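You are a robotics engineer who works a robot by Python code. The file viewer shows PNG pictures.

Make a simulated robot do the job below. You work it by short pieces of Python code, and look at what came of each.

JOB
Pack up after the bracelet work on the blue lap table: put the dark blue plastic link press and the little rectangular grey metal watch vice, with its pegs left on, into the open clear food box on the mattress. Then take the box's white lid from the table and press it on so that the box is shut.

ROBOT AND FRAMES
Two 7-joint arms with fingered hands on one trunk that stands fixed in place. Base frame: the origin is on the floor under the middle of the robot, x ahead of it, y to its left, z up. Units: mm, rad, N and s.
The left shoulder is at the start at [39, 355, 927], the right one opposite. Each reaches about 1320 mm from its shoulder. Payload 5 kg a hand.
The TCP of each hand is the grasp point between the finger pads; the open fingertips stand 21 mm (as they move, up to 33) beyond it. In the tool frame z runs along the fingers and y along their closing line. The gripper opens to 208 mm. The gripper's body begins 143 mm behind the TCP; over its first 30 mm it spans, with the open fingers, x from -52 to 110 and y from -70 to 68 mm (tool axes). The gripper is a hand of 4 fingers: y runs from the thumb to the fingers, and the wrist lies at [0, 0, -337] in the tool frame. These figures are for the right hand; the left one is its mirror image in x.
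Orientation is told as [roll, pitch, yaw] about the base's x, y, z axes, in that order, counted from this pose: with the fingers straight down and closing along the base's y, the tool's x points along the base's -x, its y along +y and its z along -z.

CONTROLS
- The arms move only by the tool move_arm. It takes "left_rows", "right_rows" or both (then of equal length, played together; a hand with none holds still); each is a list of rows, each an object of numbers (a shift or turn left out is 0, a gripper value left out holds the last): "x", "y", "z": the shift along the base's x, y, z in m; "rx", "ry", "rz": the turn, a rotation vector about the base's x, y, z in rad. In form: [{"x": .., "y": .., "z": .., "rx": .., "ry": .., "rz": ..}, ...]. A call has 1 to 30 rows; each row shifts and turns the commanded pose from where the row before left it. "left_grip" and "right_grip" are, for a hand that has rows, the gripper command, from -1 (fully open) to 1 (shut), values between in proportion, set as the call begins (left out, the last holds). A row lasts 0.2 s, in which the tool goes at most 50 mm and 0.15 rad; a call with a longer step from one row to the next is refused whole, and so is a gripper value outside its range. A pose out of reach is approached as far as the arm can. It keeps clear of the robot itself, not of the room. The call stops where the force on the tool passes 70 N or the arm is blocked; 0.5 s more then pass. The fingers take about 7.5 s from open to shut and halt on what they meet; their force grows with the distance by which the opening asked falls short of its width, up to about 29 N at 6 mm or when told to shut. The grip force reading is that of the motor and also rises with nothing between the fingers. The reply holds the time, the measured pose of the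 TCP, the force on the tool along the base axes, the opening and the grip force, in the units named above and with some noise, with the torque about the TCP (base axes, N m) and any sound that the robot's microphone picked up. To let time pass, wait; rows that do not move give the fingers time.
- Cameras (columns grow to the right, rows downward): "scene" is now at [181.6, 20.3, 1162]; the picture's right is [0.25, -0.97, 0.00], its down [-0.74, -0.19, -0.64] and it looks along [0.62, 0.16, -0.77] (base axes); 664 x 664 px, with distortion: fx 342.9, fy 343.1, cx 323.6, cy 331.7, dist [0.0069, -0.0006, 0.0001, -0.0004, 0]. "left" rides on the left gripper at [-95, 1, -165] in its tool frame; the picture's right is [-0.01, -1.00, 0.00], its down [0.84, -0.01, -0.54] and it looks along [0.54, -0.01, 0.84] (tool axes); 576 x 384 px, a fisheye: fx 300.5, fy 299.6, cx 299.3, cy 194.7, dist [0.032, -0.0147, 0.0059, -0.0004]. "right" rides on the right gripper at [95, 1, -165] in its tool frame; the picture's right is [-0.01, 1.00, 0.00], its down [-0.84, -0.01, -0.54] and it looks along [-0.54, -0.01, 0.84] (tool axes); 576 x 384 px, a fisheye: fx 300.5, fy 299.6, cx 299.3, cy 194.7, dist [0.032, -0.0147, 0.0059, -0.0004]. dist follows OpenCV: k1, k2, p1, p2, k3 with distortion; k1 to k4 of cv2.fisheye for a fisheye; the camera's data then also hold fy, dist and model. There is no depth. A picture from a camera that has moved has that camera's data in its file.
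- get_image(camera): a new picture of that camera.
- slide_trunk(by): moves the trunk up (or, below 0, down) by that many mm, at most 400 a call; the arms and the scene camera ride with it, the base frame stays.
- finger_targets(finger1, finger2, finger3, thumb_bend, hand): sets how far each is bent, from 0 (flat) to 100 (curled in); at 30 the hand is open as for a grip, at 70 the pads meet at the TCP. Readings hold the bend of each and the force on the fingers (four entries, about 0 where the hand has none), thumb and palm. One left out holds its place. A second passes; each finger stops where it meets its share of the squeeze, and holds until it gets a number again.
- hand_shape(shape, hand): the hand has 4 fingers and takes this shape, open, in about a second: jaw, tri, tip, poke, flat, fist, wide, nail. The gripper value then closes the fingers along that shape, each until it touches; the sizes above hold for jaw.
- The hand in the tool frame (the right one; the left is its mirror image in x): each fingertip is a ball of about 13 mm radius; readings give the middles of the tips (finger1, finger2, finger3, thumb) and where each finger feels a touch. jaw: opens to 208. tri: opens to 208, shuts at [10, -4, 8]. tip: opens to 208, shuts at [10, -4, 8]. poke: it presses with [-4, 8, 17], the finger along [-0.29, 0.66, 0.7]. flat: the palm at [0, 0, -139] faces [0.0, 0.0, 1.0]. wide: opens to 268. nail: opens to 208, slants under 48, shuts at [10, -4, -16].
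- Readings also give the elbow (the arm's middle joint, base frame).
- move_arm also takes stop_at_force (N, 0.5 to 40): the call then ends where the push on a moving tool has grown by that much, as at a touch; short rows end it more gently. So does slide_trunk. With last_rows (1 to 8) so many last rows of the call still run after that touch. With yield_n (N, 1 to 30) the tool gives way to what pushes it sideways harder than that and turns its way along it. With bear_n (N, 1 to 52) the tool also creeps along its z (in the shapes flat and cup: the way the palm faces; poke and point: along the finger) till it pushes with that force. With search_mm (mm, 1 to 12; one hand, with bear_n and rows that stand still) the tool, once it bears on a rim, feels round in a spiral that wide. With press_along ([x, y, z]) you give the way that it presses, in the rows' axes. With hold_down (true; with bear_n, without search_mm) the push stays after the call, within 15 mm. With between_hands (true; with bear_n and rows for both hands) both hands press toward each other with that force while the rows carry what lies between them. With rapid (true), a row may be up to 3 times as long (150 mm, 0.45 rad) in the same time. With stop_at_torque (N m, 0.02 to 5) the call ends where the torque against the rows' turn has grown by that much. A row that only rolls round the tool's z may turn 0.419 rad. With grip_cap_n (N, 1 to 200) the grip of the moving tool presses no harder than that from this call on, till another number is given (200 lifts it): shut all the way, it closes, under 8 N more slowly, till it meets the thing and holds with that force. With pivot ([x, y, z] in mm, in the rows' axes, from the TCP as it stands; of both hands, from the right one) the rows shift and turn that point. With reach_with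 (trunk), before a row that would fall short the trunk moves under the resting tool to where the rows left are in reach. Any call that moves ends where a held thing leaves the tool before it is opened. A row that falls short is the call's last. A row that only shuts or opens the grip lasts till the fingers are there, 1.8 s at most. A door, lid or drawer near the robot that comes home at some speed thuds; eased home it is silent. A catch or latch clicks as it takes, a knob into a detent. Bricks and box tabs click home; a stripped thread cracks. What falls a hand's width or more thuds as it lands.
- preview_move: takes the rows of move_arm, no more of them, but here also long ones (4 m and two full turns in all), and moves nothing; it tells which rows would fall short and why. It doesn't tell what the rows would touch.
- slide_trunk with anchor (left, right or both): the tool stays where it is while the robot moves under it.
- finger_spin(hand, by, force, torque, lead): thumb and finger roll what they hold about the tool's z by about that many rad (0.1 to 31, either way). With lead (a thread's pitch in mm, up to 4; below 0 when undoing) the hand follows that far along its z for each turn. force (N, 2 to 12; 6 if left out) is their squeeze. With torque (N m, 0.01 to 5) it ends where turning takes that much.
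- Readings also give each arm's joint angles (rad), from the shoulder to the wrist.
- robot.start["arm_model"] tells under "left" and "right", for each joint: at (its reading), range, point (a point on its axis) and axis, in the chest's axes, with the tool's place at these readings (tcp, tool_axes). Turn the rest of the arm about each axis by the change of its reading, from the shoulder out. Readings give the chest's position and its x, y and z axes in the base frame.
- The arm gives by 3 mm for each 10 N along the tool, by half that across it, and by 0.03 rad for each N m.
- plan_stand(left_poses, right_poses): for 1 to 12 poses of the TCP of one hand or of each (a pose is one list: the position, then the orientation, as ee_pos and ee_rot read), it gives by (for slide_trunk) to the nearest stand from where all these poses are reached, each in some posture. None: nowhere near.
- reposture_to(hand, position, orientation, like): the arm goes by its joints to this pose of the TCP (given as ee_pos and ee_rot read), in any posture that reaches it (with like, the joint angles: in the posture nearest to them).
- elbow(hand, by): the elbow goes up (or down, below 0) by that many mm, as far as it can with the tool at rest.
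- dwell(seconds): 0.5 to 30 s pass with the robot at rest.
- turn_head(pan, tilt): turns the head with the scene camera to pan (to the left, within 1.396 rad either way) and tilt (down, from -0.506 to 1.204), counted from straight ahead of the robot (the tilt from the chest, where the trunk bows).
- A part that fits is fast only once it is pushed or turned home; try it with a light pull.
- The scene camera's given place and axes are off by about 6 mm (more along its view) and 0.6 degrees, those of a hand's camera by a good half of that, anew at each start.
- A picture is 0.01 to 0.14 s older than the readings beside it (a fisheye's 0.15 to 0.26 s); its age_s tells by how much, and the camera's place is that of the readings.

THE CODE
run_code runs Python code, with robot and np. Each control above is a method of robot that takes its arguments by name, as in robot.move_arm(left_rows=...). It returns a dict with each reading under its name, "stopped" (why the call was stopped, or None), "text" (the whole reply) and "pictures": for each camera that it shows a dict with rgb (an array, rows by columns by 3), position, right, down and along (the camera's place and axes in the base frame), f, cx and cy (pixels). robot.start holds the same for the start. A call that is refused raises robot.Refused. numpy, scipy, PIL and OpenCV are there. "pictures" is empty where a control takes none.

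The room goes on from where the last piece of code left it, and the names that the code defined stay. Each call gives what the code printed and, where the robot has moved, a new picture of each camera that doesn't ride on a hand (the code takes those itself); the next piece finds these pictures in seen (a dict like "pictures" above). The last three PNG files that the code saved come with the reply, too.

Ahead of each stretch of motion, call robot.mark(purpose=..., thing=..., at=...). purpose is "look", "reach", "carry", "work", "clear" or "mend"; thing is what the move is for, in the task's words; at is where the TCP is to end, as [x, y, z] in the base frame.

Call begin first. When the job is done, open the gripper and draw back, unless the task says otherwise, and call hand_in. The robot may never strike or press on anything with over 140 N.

Request:
begin()

```text
The code runs in /workdir/runs/start0.
t: 0.0
left_ee_pos: [855.1, 377.2, 499.6]
left_ee_rot: [-0.002, -0.001, 0.095]
left_contact_force: [-0.7, 0.6, -0.2]
left_moment: [-0.01, -0.04, -0.01]
left_gripper_width: 207.9
left_gripper_force: 0.1
left_shape: jaw
left_bend: [30.0, 30.0, 30.0, 30.0]
left_finger forces: [0.1, 0.0, 0.0, 0.1, 0.0, 0.0]
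left_fingertips: [[-29.2, 117.0, 7.9], [28.7, 117.4, 8.2], [28.4, -117.2, 8.1], [-29.3, -117.4, 8.3]]
left_joint angles: [0.997, 0.372, -0.511, 1.314, 0.698, -2.011, 2.063]
left_elbow: [446.0, 525.9, 661.0]
right_ee_pos: [648.7, -187.9, 498.0]
right_ee_rot: [-0.001, 0.001, 0.096]
right_contact_force: [-0.5, 0.7, -0.2]
right_moment: [0.0, 0.03, -0.02]
right_gripper_width: 207.8
right_gripper_force: 0.1
right_shape: jaw
right_bend: [30.0, 30.0, 30.0, 30.0]
right_finger forces: [0.1, 0.0, 0.0, 0.1, 0.0, 0.0]
right_fingertips: [[29.9, 116.0, 9.5], [-28.6, 116.7, 9.3], [-29.6, -115.8, 8.7], [28.7, -116.6, 7.6]]
right_joint angles: [1.141, 0.555, -1.126, 1.878, -1.939, 1.84, 2.651]
right_elbow: [438.8, -596.1, 721.2]
trunk travel left (down, up): [-307.0, 314.0]
chest position: [18.2, -0.4, 928.6]
chest axes: [[0.9972, 0.0, -0.0748], [0.0, 1.0, 0.0], [0.0748, 0.0, 0.9972]]
head pan, tilt: [0.253, 0.874]
at 0 s; pictures: scene
```

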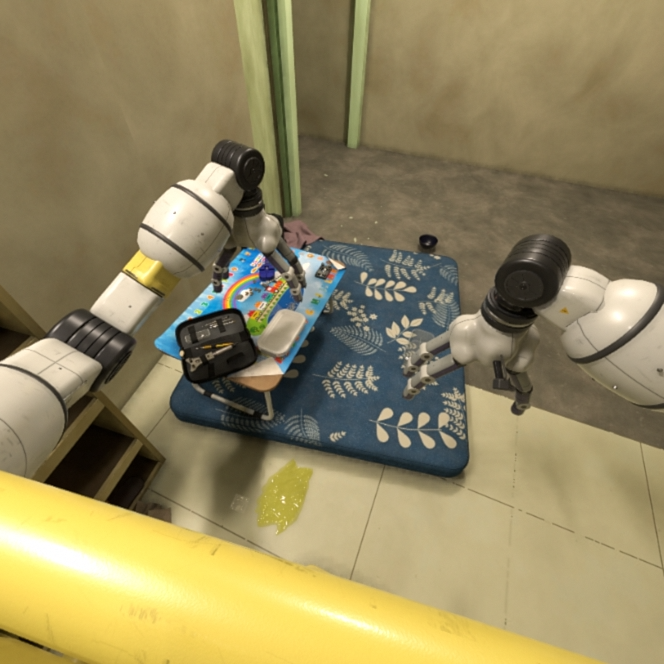

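```python
from PIL import Image
import cv2
print(robot.start.keys())
print(robot.start['arm_model'])
def save(p,name,scale=1,crop=None):
    im=Image.fromarray(p['rgb'] if isinstance(p,dict) else p)
    if crop: im=im.crop(crop)
    if scale!=1: im=im.resize((int(im.width*scale),int(im.height*scale)),Image.LANCZOS)
    im.save(name)
P0={}
for c in ['scene','left','right']:
    r=robot.get_image(camera=c)
    P0[c]=r['pictures'][c]
    print(c,{k:v for k,v in P0[c].items() if k!='rgb'})
save(P0['scene'],'s.png',3,(140,200,480,480))
save(P0['left'],'l.png',2)
save(P0['right'],'r.png',2)
```

```text
dict_keys(['stopped', 'text', 't', 'left_ee_pos', 'left_ee_rot', 'left_contact_force', 'left_moment', 'left_gripper_width', 'left_gripper_force', 'left_shape', 'left_bend', 'left_finger forces', 'left_fingertips', 'left_joint angles', 'left_elbow', 'right_ee_pos', 'right_ee_rot', 'right_contact_force', 'right_moment', 'right_gripper_width', 'right_gripper_force', 'right_shape', 'right_bend', 'right_finger forces', 'right_fingertips', 'right_joint angles', 'right_elbow', 'trunk travel left (down, up)', 'chest position', 'chest axes', 'head pan, tilt', 'pictures', 'arm_model'])
{'left': {'at': [0.99676, 0.3721, -0.51138, 1.31441, 0.69778, -2.0101, 2.06246], 'range': [[-1.15192, 2.96706], [-0.40143, 2.56563], [-2.56563, 2.56563], [0.03491, 2.51327], [-2.86234, 2.86234], [-2.00713, 2.00713], [-3.00197, 3.00197]], 'point': [[20.0, 268.6, 0.0], [20.0, 355.3, 0.0], [139.6, 410.9, -77.3], [441.8, 523.6, -234.2], [584.6, 488.5, -185.1], [840.8, 376.9, -29.5], [844.9, 376.9, -84.4]], 'axis': [[0.0, -1.0, 0.0], [0.5431, 0.0, 0.8397], [-0.7822, -0.3635, 0.5059], [0.0004, -0.8124, -0.5831], [-0.801, 0.3489, -0.4866], [-0.3844, -0.9227, -0.0289], [-0.0749, 0.0, 0.9972]], 'slides': [False, False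, False, False, False, False, False], 'tcp': [866.1, 376.9, -365.7], 'tool_axes': [[-0.9926, -0.0958, -0.0745], [-0.0955, 0.9954, -0.0071], [0.0749, 0.0, -0.9972]]}, 'right': {'at': [1.14075, 0.55501, -1.12504, 1.8785, -1.93906, 1.83888, 2.65168], 'range': [[-1.15192, 2.96706], [-0.40143, 2.56563], [-2.56563, 2.56563], [0.03491, 2.51327], [-2.86234, 2.86234], [-2.00713, 2.00713], [-3.00197, 3.00197]], 'point': [[20.0, -268.6, 0.0], [20.0, -355.3, 0.0], [138.1, -435.9, -54.2], [436.4, -595.4, -173.3], [523.2, -471.4, -139.8], [635.0, -186.6, -46.4], [639.1, -186.6, -101.2]], 'axis': [[0.0, -1.0, 0.0], [-0.4169, 0.0, -0.909], [0.7725, -0.527, -0.3543], [0.1696, -0.3665, 0.9148], [0.3493, 0.8904, 0.2919], [-0.9208, 0.3839, -0.0691], [0.0749, 0.0, -0.9972]], 'slides': [False, False, False, False, False, False, False], 'tcp': [660.2, -186.6, -382.6], 'tool_axes': [[-0.9926, -0.0958, -0.0745], [-0.0955, 0.9954, -0.0071], [0.0749, 0.0, -0.9972]]}}
scene {'position': array([ 181.6,   20.3, 1162. ]), 'right': array([ 0.2511, -0.968 ,  0.    ]), 'down': array([-0.7421, -0.1925, -0.6421]), 'along': array([ 0.6215,  0.1612, -0.7667]), 'f': 342.9, 'cx': 323.6, 'cy': 331.7, 'fy': 343.1, 'dist': array([ 0.0069, -0.0006,  0.0001, -0.0004,  0.    ]), 'model': 'radial', 'age_s': 0.131}
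left {'position': array([949.9, 388.6, 665.5]), 'right': array([ 1.115e-01, -9.938e-01, -8.000e-04]), 'down': array([-0.8371, -0.0943,  0.5388]), 'along': array([-0.5355, -0.0593, -0.8424]), 'f': 300.5, 'cx': 299.3, 'cy': 194.7, 'fy': 299.6, 'dist': array([ 0.032 , -0.0147,  0.0059, -0.0004]), 'model': 'fisheye', 'age_s': 0.247}
right {'position': array([ 552.8, -194. ,  663.5]), 'right': array([-0.081 ,  0.9967,  0.    ]), 'down': array([0.8397, 0.0682, 0.5386]), 'along': array([ 0.5369,  0.0437, -0.8425]), 'f': 300.5, 'cx': 299.3, 'cy': 194.7, 'fy': 299.6, 'dist': array([ 0.032 , -0.0147,  0.0059, -0.0004]), 'model': 'fisheye', 'age_s': 0.198}
at 0 s; pictures: s.png, l.png, r.png
```

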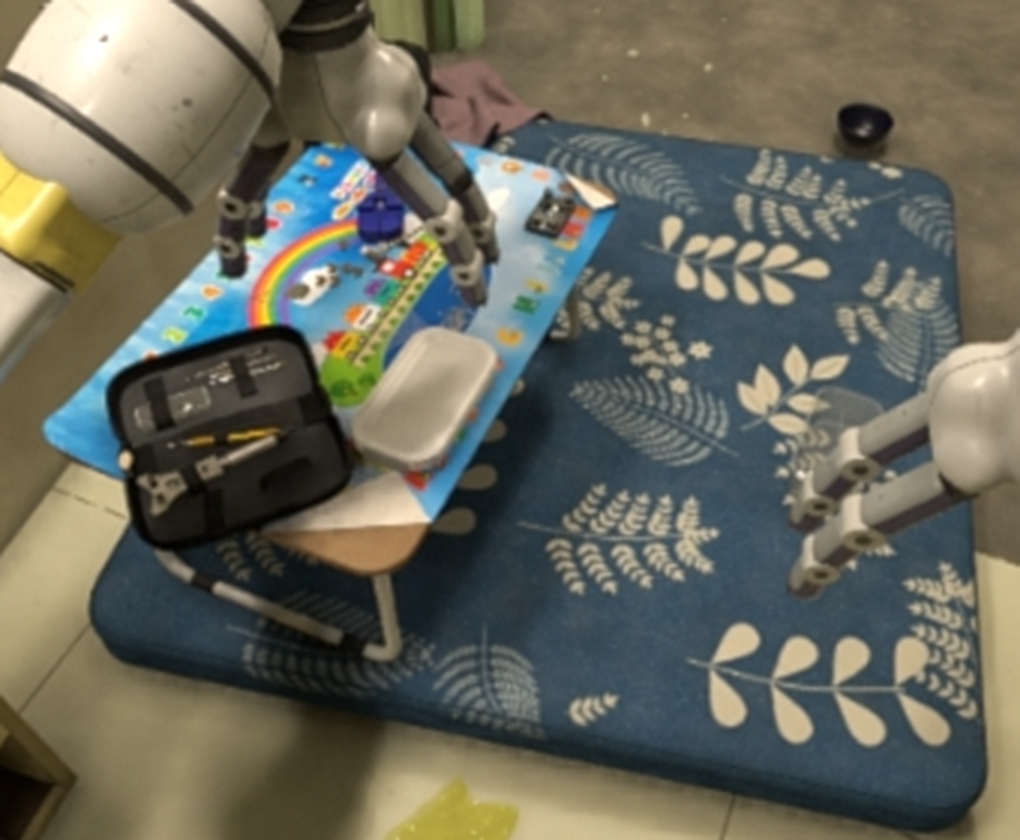

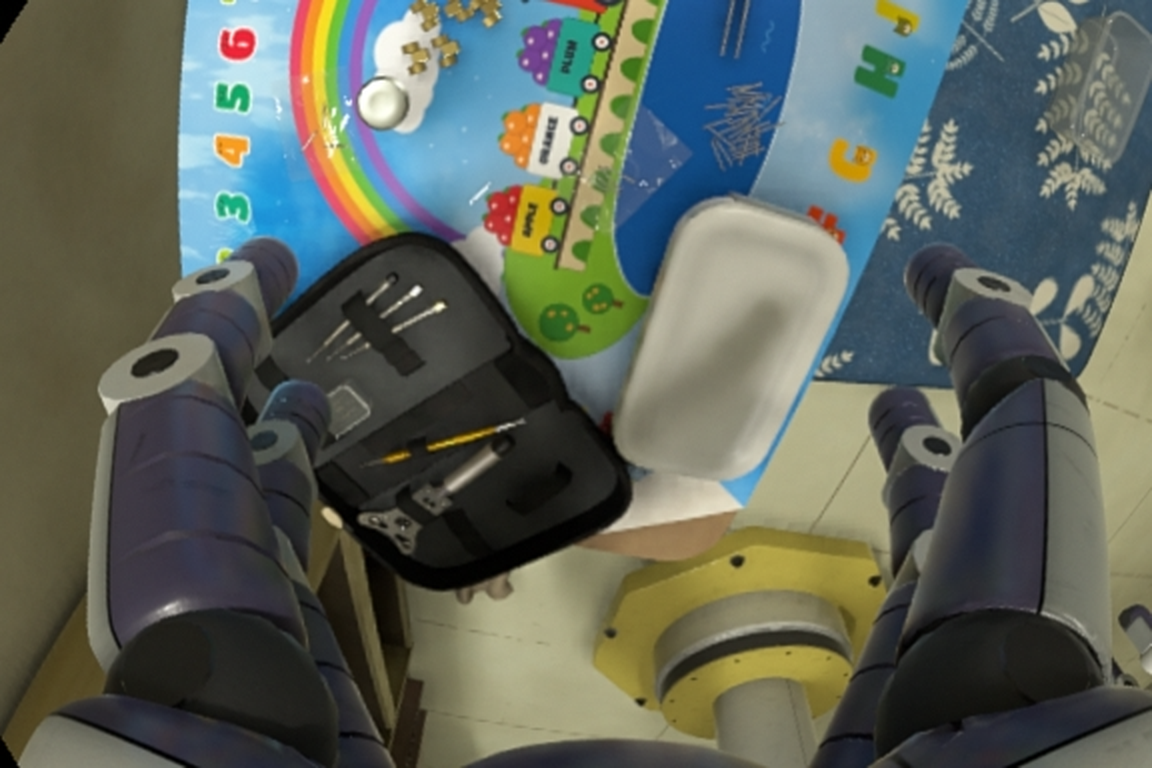

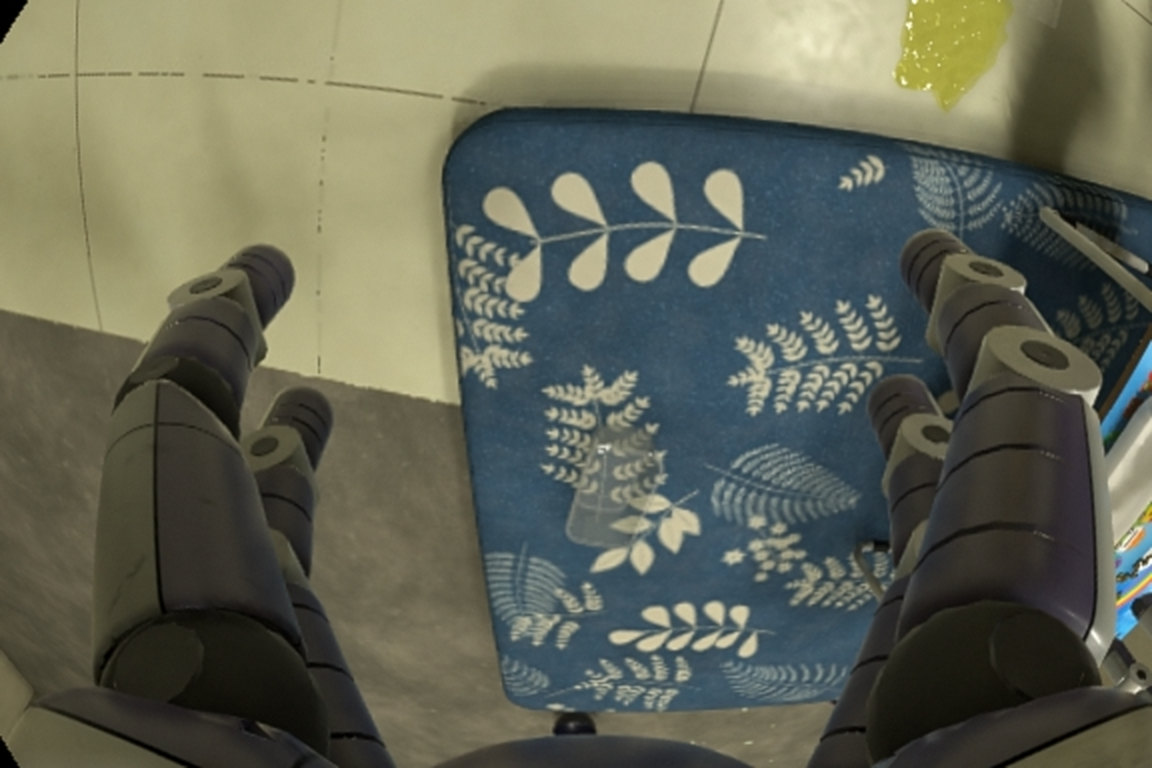

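```python
from scipy.spatial.transform import Rotation as Rot
from scipy.optimize import least_squares
def Kof(p): return np.array([[p['f'],0,p['cx']],[0,p['fy'],p['cy']],[0,0,1.]])
def Rof(p):
    M=np.array([p['right'],p['down'],p['along']],float).T
    U,_,Vt=np.linalg.svd(M); return U@Vt
def ray(p,uv):
    uv=np.array(uv,float).reshape(-1,1,2)
    if p['model']=='fisheye': n=cv2.fisheye.undistortPoints(uv,Kof(p),np.array(p['dist'],float))
    else: n=cv2.undistortPoints(uv,Kof(p),np.array(p['dist'],float))
    n=n.reshape(-1,2); d=np.c_[n,np.ones(len(n))]@Rof(p).T
    d/=np.linalg.norm(d,axis=1,keepdims=True)
    return d.squeeze()
def proj(p,X):
    X=np.array(X,float).reshape(-1,3)
    c=(X-p['position'])@Rof(p)
    if p['model']=='fisheye':
        r=np.hypot(c[:,0],c[:,1])+1e-9; th=np.arctan2(r,c[:,2]); k=p['dist']
        td=th*(1+k[0]*th**2+k[1]*th**4+k[2]*th**6+k[3]*th**8)
        uv=np.c_[p['f']*td*c[:,0]/r+p['cx'],p['fy']*td*c[:,1]/r+p['cy']]
    else:
        x=c[:,0]/c[:,2];y=c[:,1]/c[:,2];k1,k2,p1,p2,k3=p['dist'];r2=x*x+y*y
        f=1+k1*r2+k2*r2**2+k3*r2**3
        uv=np.c_[p['f']*(x*f+2*p1*x*y+p2*(r2+2*x*x))+p['cx'],p['fy']*(y*f+p1*(r2+2*y*y)+2*p2*x*y)+p['cy']]
    return uv.squeeze()
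def onz(p,uv,z):
    d=ray(p,uv).reshape(-1,3); t=(z-p['position'][2])/d[:,2]
    return (p['position']+d*t[:,None]).squeeze()
def tri(*obs):
    A=np.zeros((3,3));b=np.zeros(3)
    for p,uv in obs:
        d=ray(p,uv);M=np.eye(3)-np.outer(d,d);A+=M;b+=M@p['position']
    X=np.linalg.solve(A,b)
    return X.round(1),[ (proj(p,X)-uv).round(1).tolist() for p,uv in obs]
def shot(c,n=6):
    ps=[robot.get_image(camera=c)['pictures'][c] for i in range(n)]
    p=dict(ps[-1]); p['rgb']=np.mean([q['rgb'].astype(float) for q in ps],0).round().astype(np.uint8)
    for k in ['position','right','down','along']: p[k]=np.mean([q[k] for q in ps],0)
    return p
def ortho(p,z,xr,yr,s=3,grid=20,gain=1.0):
    # top view: up = +x, left = +y
    xs=np.arange(xr[1],xr[0],-1/s);ys=np.arange(yr[1],yr[0],-1/s)
    X,Y=np.meshgrid(xs,ys,indexing='ij')
    uv=proj(p,np.c_[X.ravel(),Y.ravel(),np.full(X.size,z)]).astype(np.float32)
    im=cv2.remap(p['rgb'],uv[:,0].reshape(X.shape),uv[:,1].reshape(X.shape),cv2.INTER_CUBIC)
    im=np.clip(im*float(gain),0,255).astype(np.uint8)
    if grid:
        for x in range(int(np.ceil(xr[0]/grid))*grid,int(xr[1])+1,grid):
            r=int((xr[1]-x)*s); cv2.line(im,(0,r),(8,r),(255,255,0),1); cv2.putText(im,str(x),(10,r+4),0,0.35,(255,255,0),1)
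            for y in range(int(np.ceil(yr[0]/grid))*grid,int(yr[1])+1,grid):
                cv2.circle(im,(int((yr[1]-y)*s),r),1,(255,0,0),-1)
        for y in range(int(np.ceil(yr[0]/grid))*grid,int(yr[1])+1,grid):
            c=int((yr[1]-y)*s); cv2.line(im,(c,0),(c,8),(255,255,0),1); cv2.putText(im,str(y),(c-12,20),0,0.35,(255,255,0),1)
    return im
def zoom(p,box,s,gamma=1.0,step=10):
    im=p['rgb'][box[1]:box[3],box[0]:box[2]]
    im=(255*(im/255.)**gamma).astype(np.uint8)
    im=cv2.resize(im,None,fx=s,fy=s,interpolation=cv2.INTER_CUBIC)
    for u in range((box[0]//step+1)*step,box[2],step):
        c=int((u-box[0]+.5)*s); cv2.line(im,(c,0),(c,6),(255,255,0),1); cv2.putText(im,str(u),(c-12,18),0,0.35,(255,255,0),1)
    for v in range((box[1]//step+1)*step,box[3],step):
        r=int((v-box[1]+.5)*s); cv2.line(im,(0,r),(6,r),(255,255,0),1); cv2.putText(im,str(v),(8,r+4),0,0.35,(255,255,0),1)
    return im
S0=shot('scene');L0=shot('left');R0=shot('right')
print(robot.get_image(camera='scene')['text'])
save(zoom(S0,(235,235,355,365),8),'a.png')
save(zoom(R0,(260,180,370,300),8,0.8),'b.png')
save(zoom(L0,(496,0,576,110),8,0.8),'c.png')
```

```text
taken
at 0 s; pictures: a.png, b.png, c.png
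```

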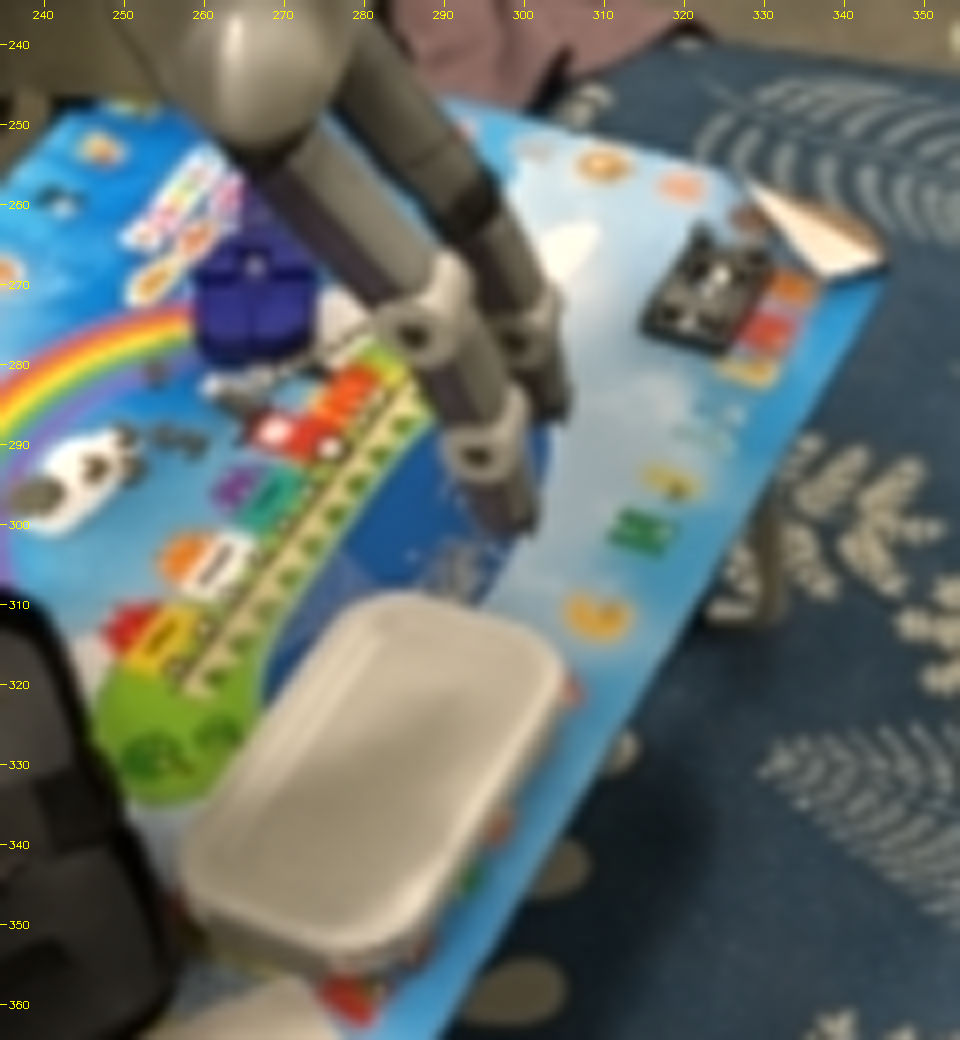

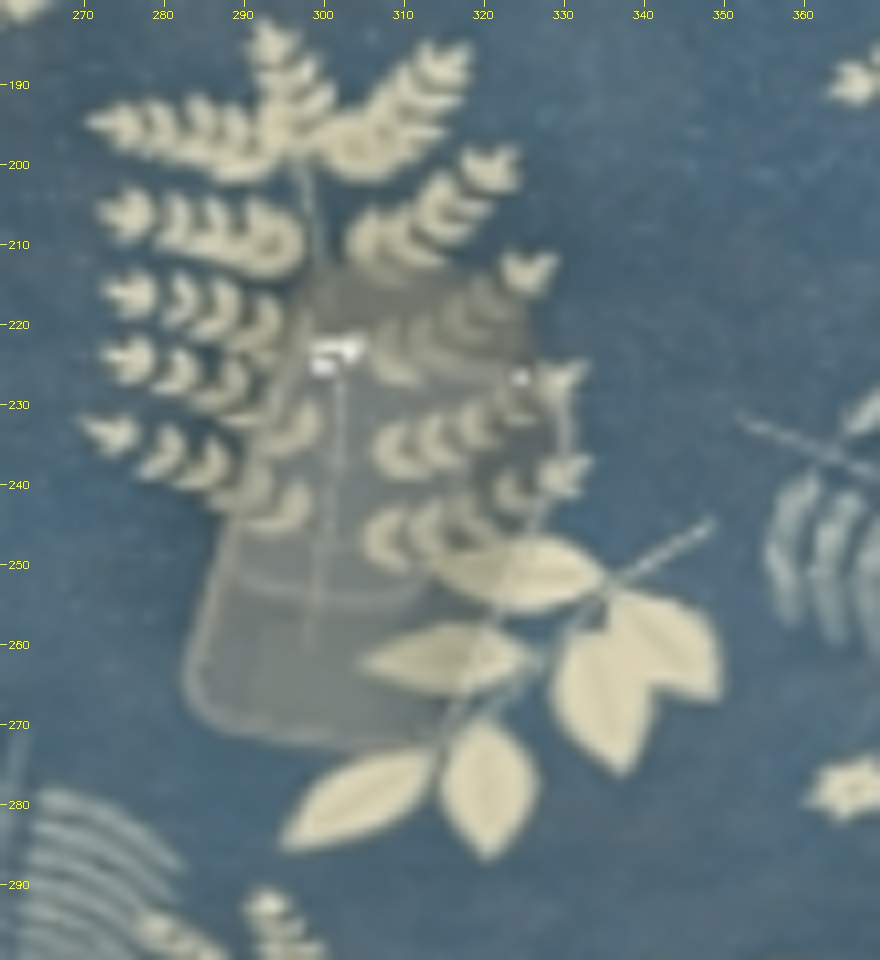

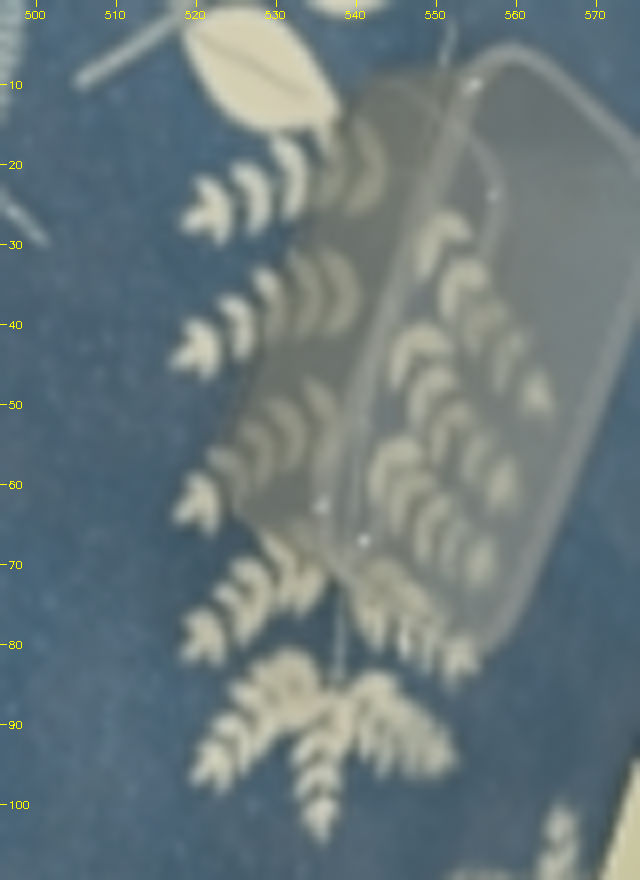

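```python
print('G',tri((S0,(309.2,311.5)),(L0,(426,80))))
print('H',tri((S0,(314.8,300.7)),(L0,(440,35))))
print('tree',tri((S0,(253.5,329)),(L0,(279,161))))
print('plum',tri((S0,(264,295.5)),(L0,(269,26))))
print('stem tip',tri((R0,(292,182)),(L0,(535.5,104.5))))
print('twig',tri((R0,(348.5,244.5)),(L0,(505.5,10))))
save(zoom(S0,(375,305,465,405),8,0.8),'c.png')
```

```text
G (array([910.4, 252.8, 355.2]), [[1.4, -0.7], [-4.3, 1.5]])
H (array([961.8, 248.6, 356.2]), [[1.2, -0.8], [-4.2, 1.7]])
tree (array([793.5, 398.8, 353.9]), [[1.3, 0.1], [-3.3, 1.0]])
plum (array([942.3, 421.5, 352.9]), [[1.1, -0.0], [-3.6, 1.2]])
stem tip (array([ 894.7, -184. ,   79.5]), [[-0.6, 0.8], [-0.8, 0.4]])
twig (array([1074.2,  -23.2,   79. ]), [[-0.7, 1.1], [-1.3, 0.8]])
at 0 s; pictures: c.png
```

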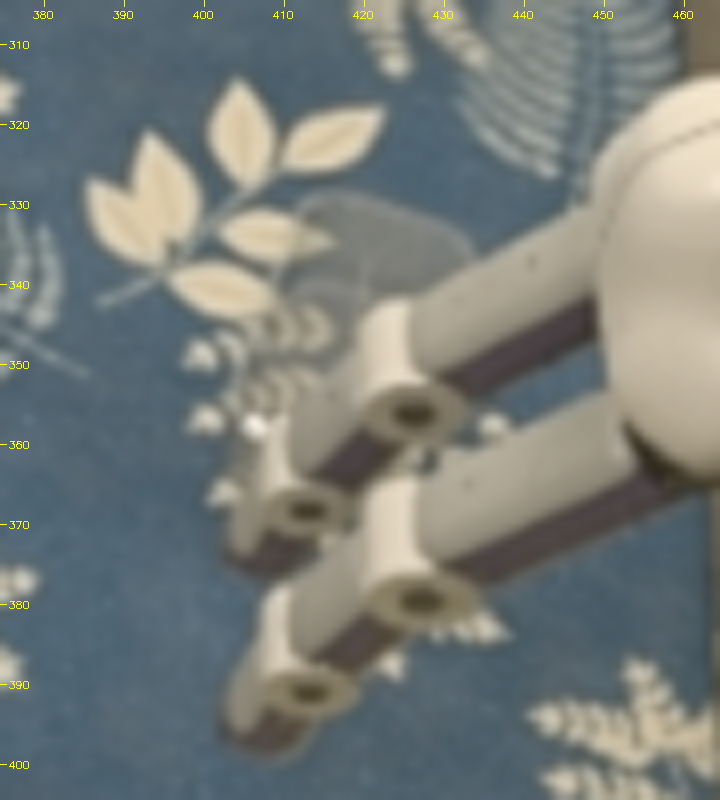

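```python
save(ortho(S0,355,(680,1250),(120,620),2,grid=50),'a.png')
save(ortho(L0,370,(680,950),(180,420),4,grid=20),'b.png')
a=ortho(R0,135,(880,1120),(-240,-40),3,grid=20,gain=1.4);b=ortho(L0,135,(880,1120),(-240,-40),3,grid=20,gain=1.4)
save(np.hstack([a,b]),'c.png')
```

```text
at 0 s; pictures: a.png, b.png, c.png
```

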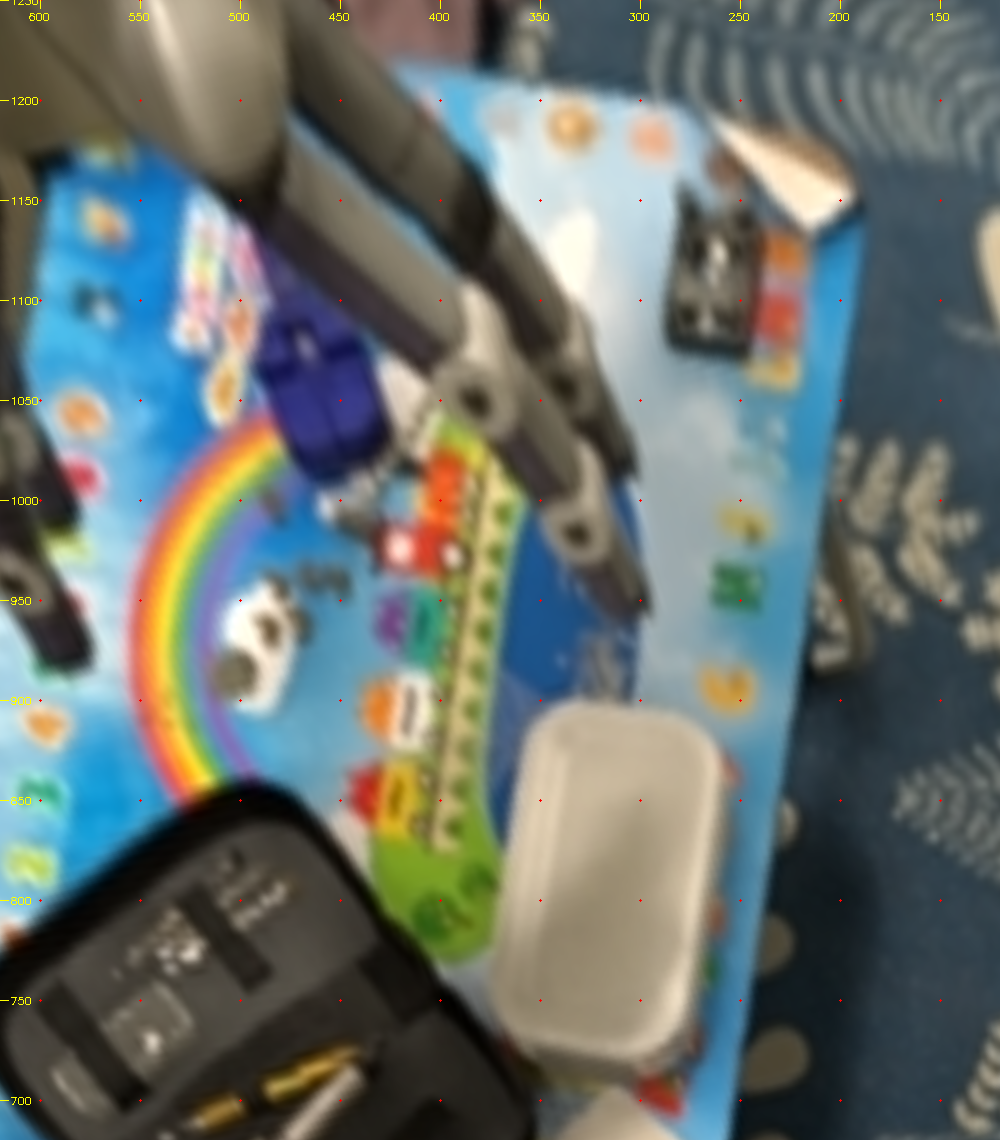

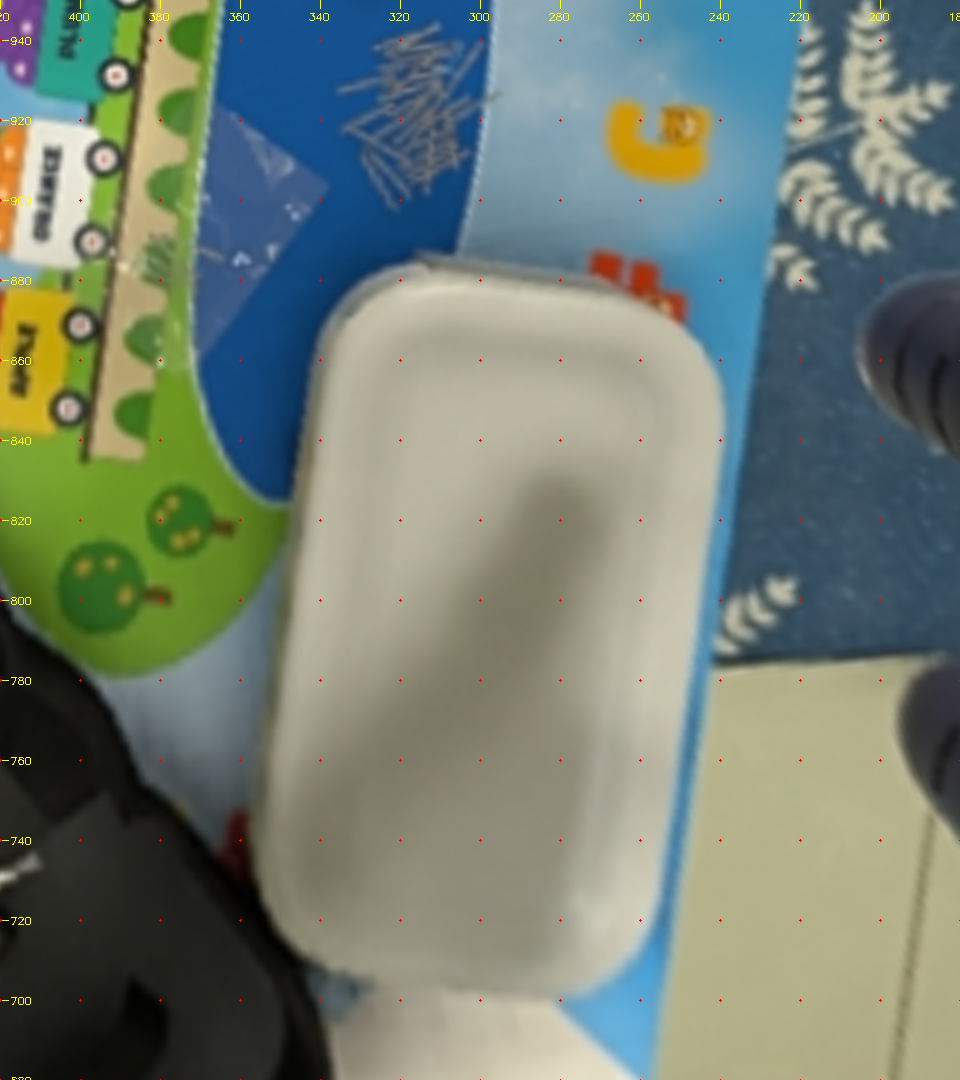

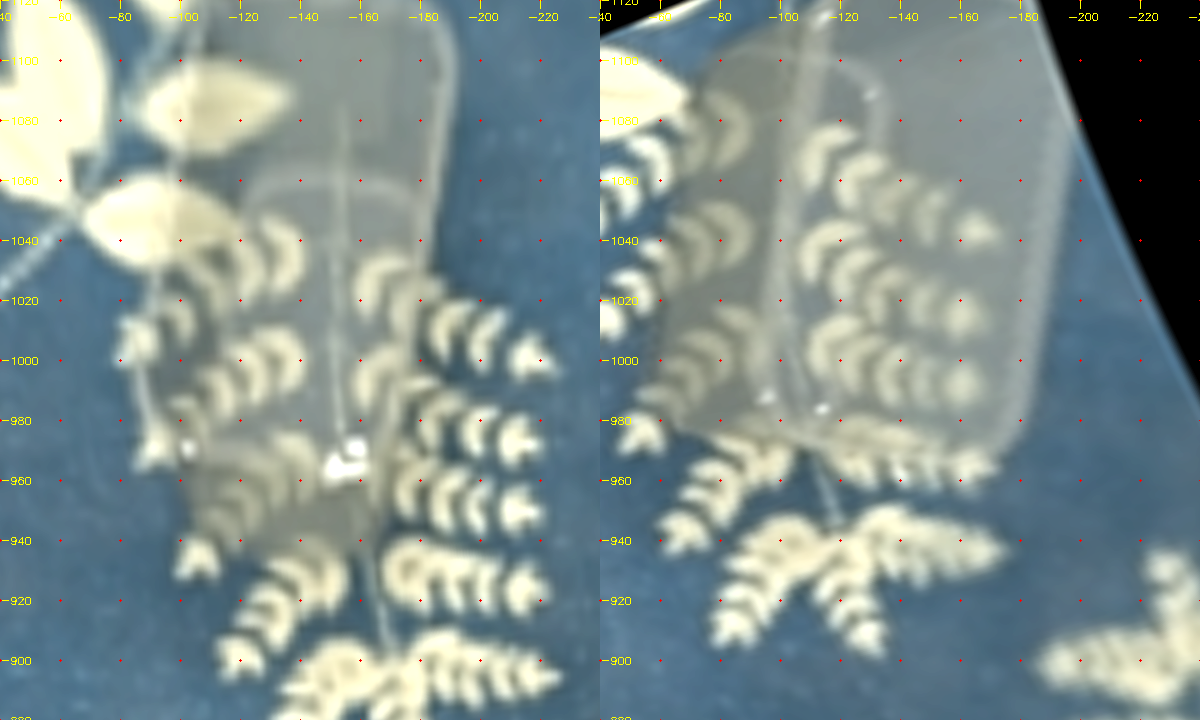

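```python
z=142
ims=[ortho(p,z,(920,1160),(-220,-50),3,grid=20,gain=1.4) for p in (R0,L0,S0)]
save(np.hstack(ims),'c.png')
save(zoom(L0,(290,85,440,250),6,0.9),'b.png')
save(zoom(R0,(520,150,576,340),6,0.8),'a.png')
for name,kw in [('L all',dict(left_poses=[[1060,460,380,0,0,0.4],[1100,262,380,0,0,-0.1],[1040,-140,110,0,0,-0.15],[790,300,375,0,0,-0.12]])),
 ('L box',dict(left_poses=[[1040,-140,110,0,0,-0.15]])),
 ('R box',dict(right_poses=[[1040,-140,110,0,0,-0.15]])),
 ('R all',dict(right_poses=[[1060,460,380,0,0,0.4],[1100,262,380,0,0,-0.1],[1040,-140,110,0,0,-0.15],[790,300,375,0,0,-0.12]]))]:
    print(name,robot.plan_stand(**kw)['text'])
```

```text
L all by: None
L box by: None
R box by: None
R all by: None
at 0 s; pictures: scene, c.png, b.png, a.png
```

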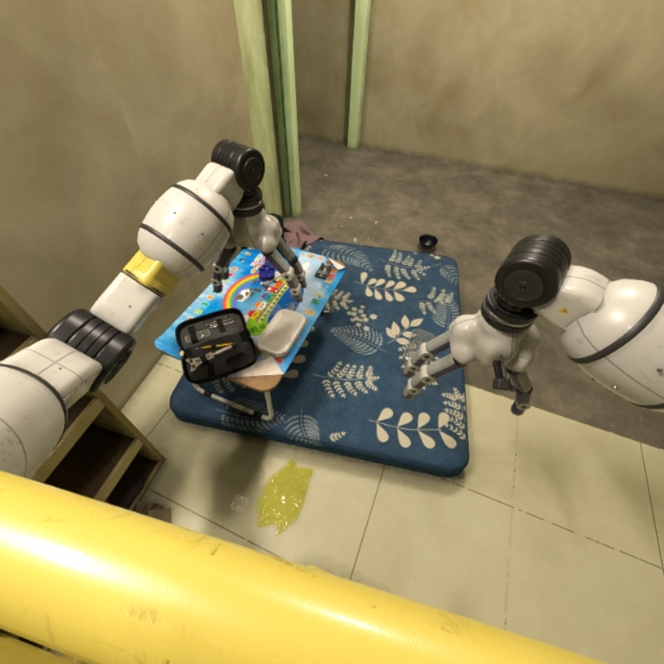

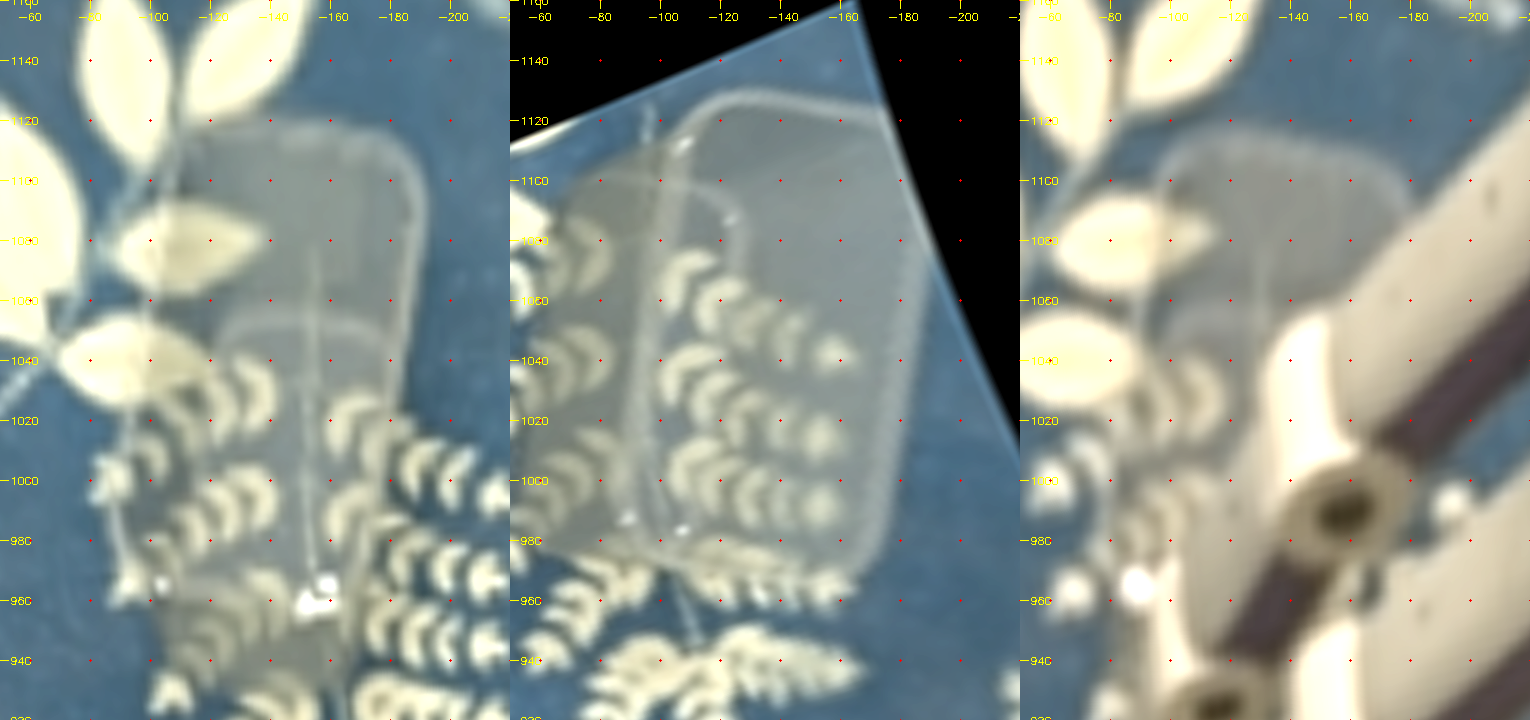

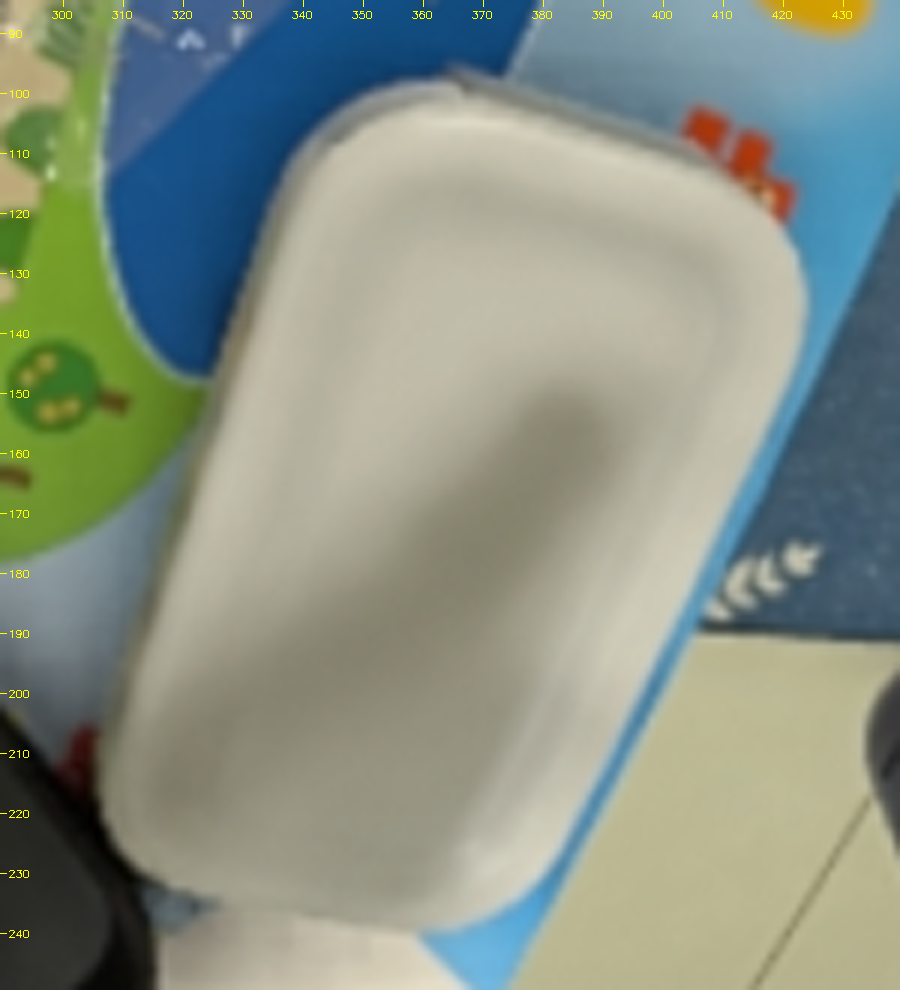

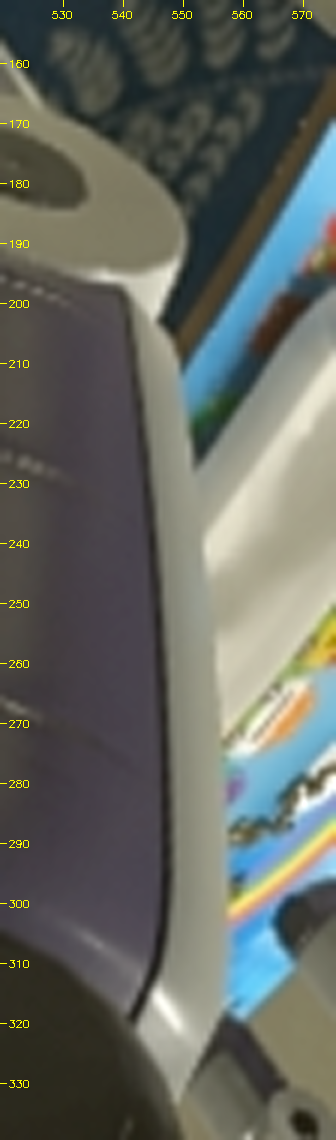

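```python
AM=robot.start['arm_model']
RB=np.diag([-1.,1,-1])
def R_of(rpy): return Rot.from_euler('xyz',rpy).as_matrix()@RB
def rpy_of(R): return Rot.from_matrix(R@RB.T).as_euler('xyz')
def fk(h,q,cp,ca,allp=False):
    m=AM[h];R=np.eye(3);t=np.zeros(3);pts=[]
    for i in range(7):
        p=np.array(m['point'][i]);a=np.array(m['axis'][i]);a=a/np.linalg.norm(a)
        pts.append(R@p+t)
        Ri=Rot.from_rotvec(a*(q[i]-m['at'][i])).as_matrix()
        t=R@(p-Ri@p)+t;R=R@Ri
    C=np.array(ca).T
    P=C@(R@np.array(m['tcp'])+t)+cp; T=C@R@np.array(m['tool_axes']).T
    if allp: return P,T,[C@p+cp for p in pts]
    return P,T
st=robot.start
for h in ['left','right']:
    P,T,pts=fk(h,st[h+'_joint angles'],np.array(st['chest position']),st['chest axes'],True)
    print(P,rpy_of(T),np.round(pts))
    q=np.array(st[h+'_joint angles']);
    for e in [0.035,0.2,0.3,0.5]:
        q[3]=e;P,T,pts=fk(h,q,np.array(st['chest position']),st['chest axes'],True);print(e,np.linalg.norm(pts[5]-pts[1]))
for h in ['left','right']:
    for x in [800,850,900,950,1000,1040]:
        print(h,x,robot.plan_stand(**{h+'_poses':[[x,-140,110,0,0,-0.15]]})['text'])
    for p in [0.1,0.2,0.3,0.4,0.5,0.6,0.7]:
        print(h,'pitch',p,robot.plan_stand(**{h+'_poses':[[1040,-140,110,0,-p,-0.15]]})['text'])
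```

```text
[854.35429158 376.61939154 499.30075691] [-5.10241953e-05  8.01697680e-04  9.67482751e-02] [[ 38. 268. 927.]
 [ 38. 355. 927.]
 [152. 410. 841.]
 [441. 523. 662.]
 [587. 488. 700.]
 [855. 377. 836.]
 [854. 377. 781.]]
0.035 981.1324663872913
0.2 982.514511112273
0.3 980.1032557988283
0.5 967.9554892584943
[ 647.73458047 -187.52011306  497.32665721] [-0.00171579  0.00102348  0.096578  ] [[  38. -269.  927.]
 [  38. -356.  927.]
 [ 152. -436.  864.]
 [ 440. -596.  723.]
 [ 530. -472.  750.]
 [ 648. -187.  834.]
 [ 648. -187.  780.]]
0.035 981.1512515020338
0.2 982.5374021577588
0.3 980.1285423090883
0.5 967.9853260920024
left 800 by: -300.0
left 850 by: -300.0
left 900 by: -300.0
left 950 by: None
left 1000 by: None
left 1040 by: None
left pitch 0.1 by: None
left pitch 0.2 by: None
left pitch 0.3 by: None
left pitch 0.4 by: -300.0
left pitch 0.5 by: -300.0
left pitch 0.6 by: -300.0
left pitch 0.7 by: -300.0
right 800 by: -200.0
right 850 by: -300.0
right 900 by: -300.0
right 950 by: -300.0
right 1000 by: -300.0
right 1040 by: None
right pitch 0.1 by: -300.0
right pitch 0.2 by: -300.0
right pitch 0.3 by: -300.0
right pitch 0.4 by: -300.0
right pitch 0.5 by: -300.0
right pitch 0.6 by: -300.0
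right pitch 0.7 by: -300.0
at 0 s; pictures: scene
```

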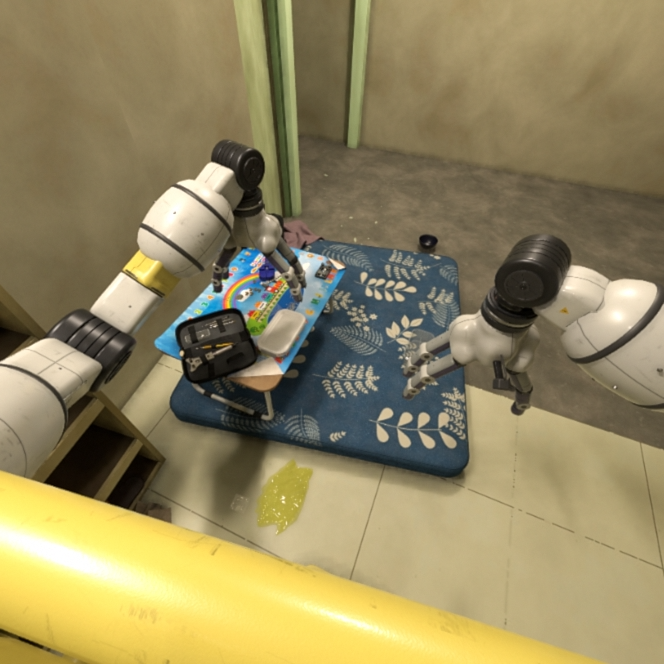

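```python
import time
def ps(h,poses):
    return robot.plan_stand(**{h+'_poses':[list(map(float,p)) for p in poses]}).get('by')
def bis(fn,lo,hi,n=6):
    for i in range(n):
        m=(lo+hi)/2
        if fn(m): lo=m
        else: hi=m
    return lo
t0=time.time()
for h,y,z in [('left',-140,110),('left',355,110),('left',355,-100),('right',-140,110),('right',-140,150),('left',-140,150)]:
    print(h,y,z,bis(lambda x: ps(h,[[x,y,z,0,0,-0.15]]) is not None,850,1170),time.time()-t0)
for h,y,z in [('left',355,380),('right',262,380),('right',300,380),('right',460,380)]:
    x=bis(lambda x: ps(h,[[x,y,z,0,0,-0.15]]) is not None,530,1170,7)
    print(h,y,z,x,ps(h,[[x,y,z,0,0,-0.15]]),time.time()-t0)
```

```text
left -140 110 905.0 0.3897285461425781
left 355 110 1050.0 0.777716875076294
left 355 -100 985.0 1.1498851776123047
right -140 110 1025.0 1.5254032611846924
right -140 150 1030.0 1.9079699516296387
left -140 150 910.0 2.316819429397583
left 355 380 1060.0 -300.0 2.8459537029266357
right 262 380 695.0 -300.0 3.384765863418579
right 300 380 545.0 100.0 3.9487578868865967
right 460 380 530 None 4.468003988265991
at 0 s; pictures: scene
```

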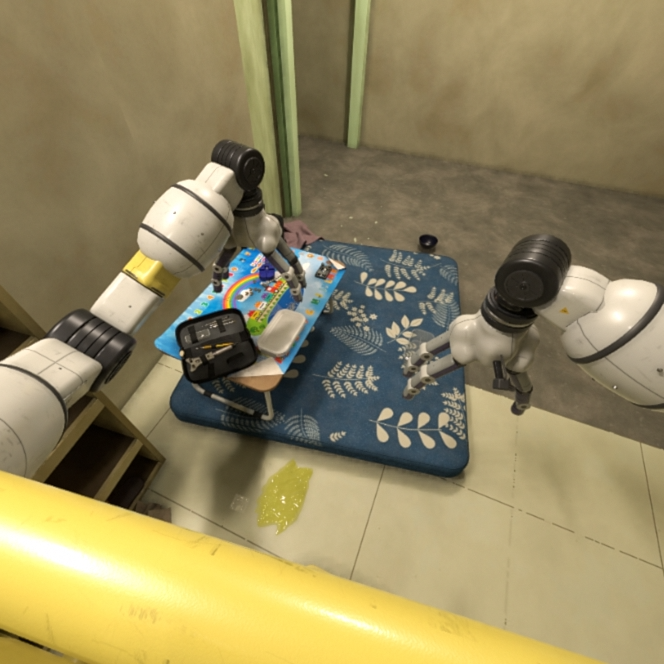

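```python
for uv in [(120,410),(160,362),(165,460),(130,510),(280,218),(180,420),(460,477)]:
    print(uv,onz(S0,uv,0).round())
save(zoom(S0,(0,250,220,530),4,0.6,20),'a.png')
save(zoom(L0,(0,200,260,384),4,0.6,20),'b.png')
save(zoom(S0,(245,245,295,295),18,0.7,5),'c.png')
```

```text
(120, 410) [569. 899.   0.]
(160, 362) [798. 874.   0.]
(165, 460) [446. 639.   0.]
(130, 510) [284. 661.   0.]
(280, 218) [1933.  750.    0.]
(180, 420) [588. 664.   0.]
(460, 477) [ 638. -321.    0.]
at 0 s; pictures: a.png, b.png, c.png
```

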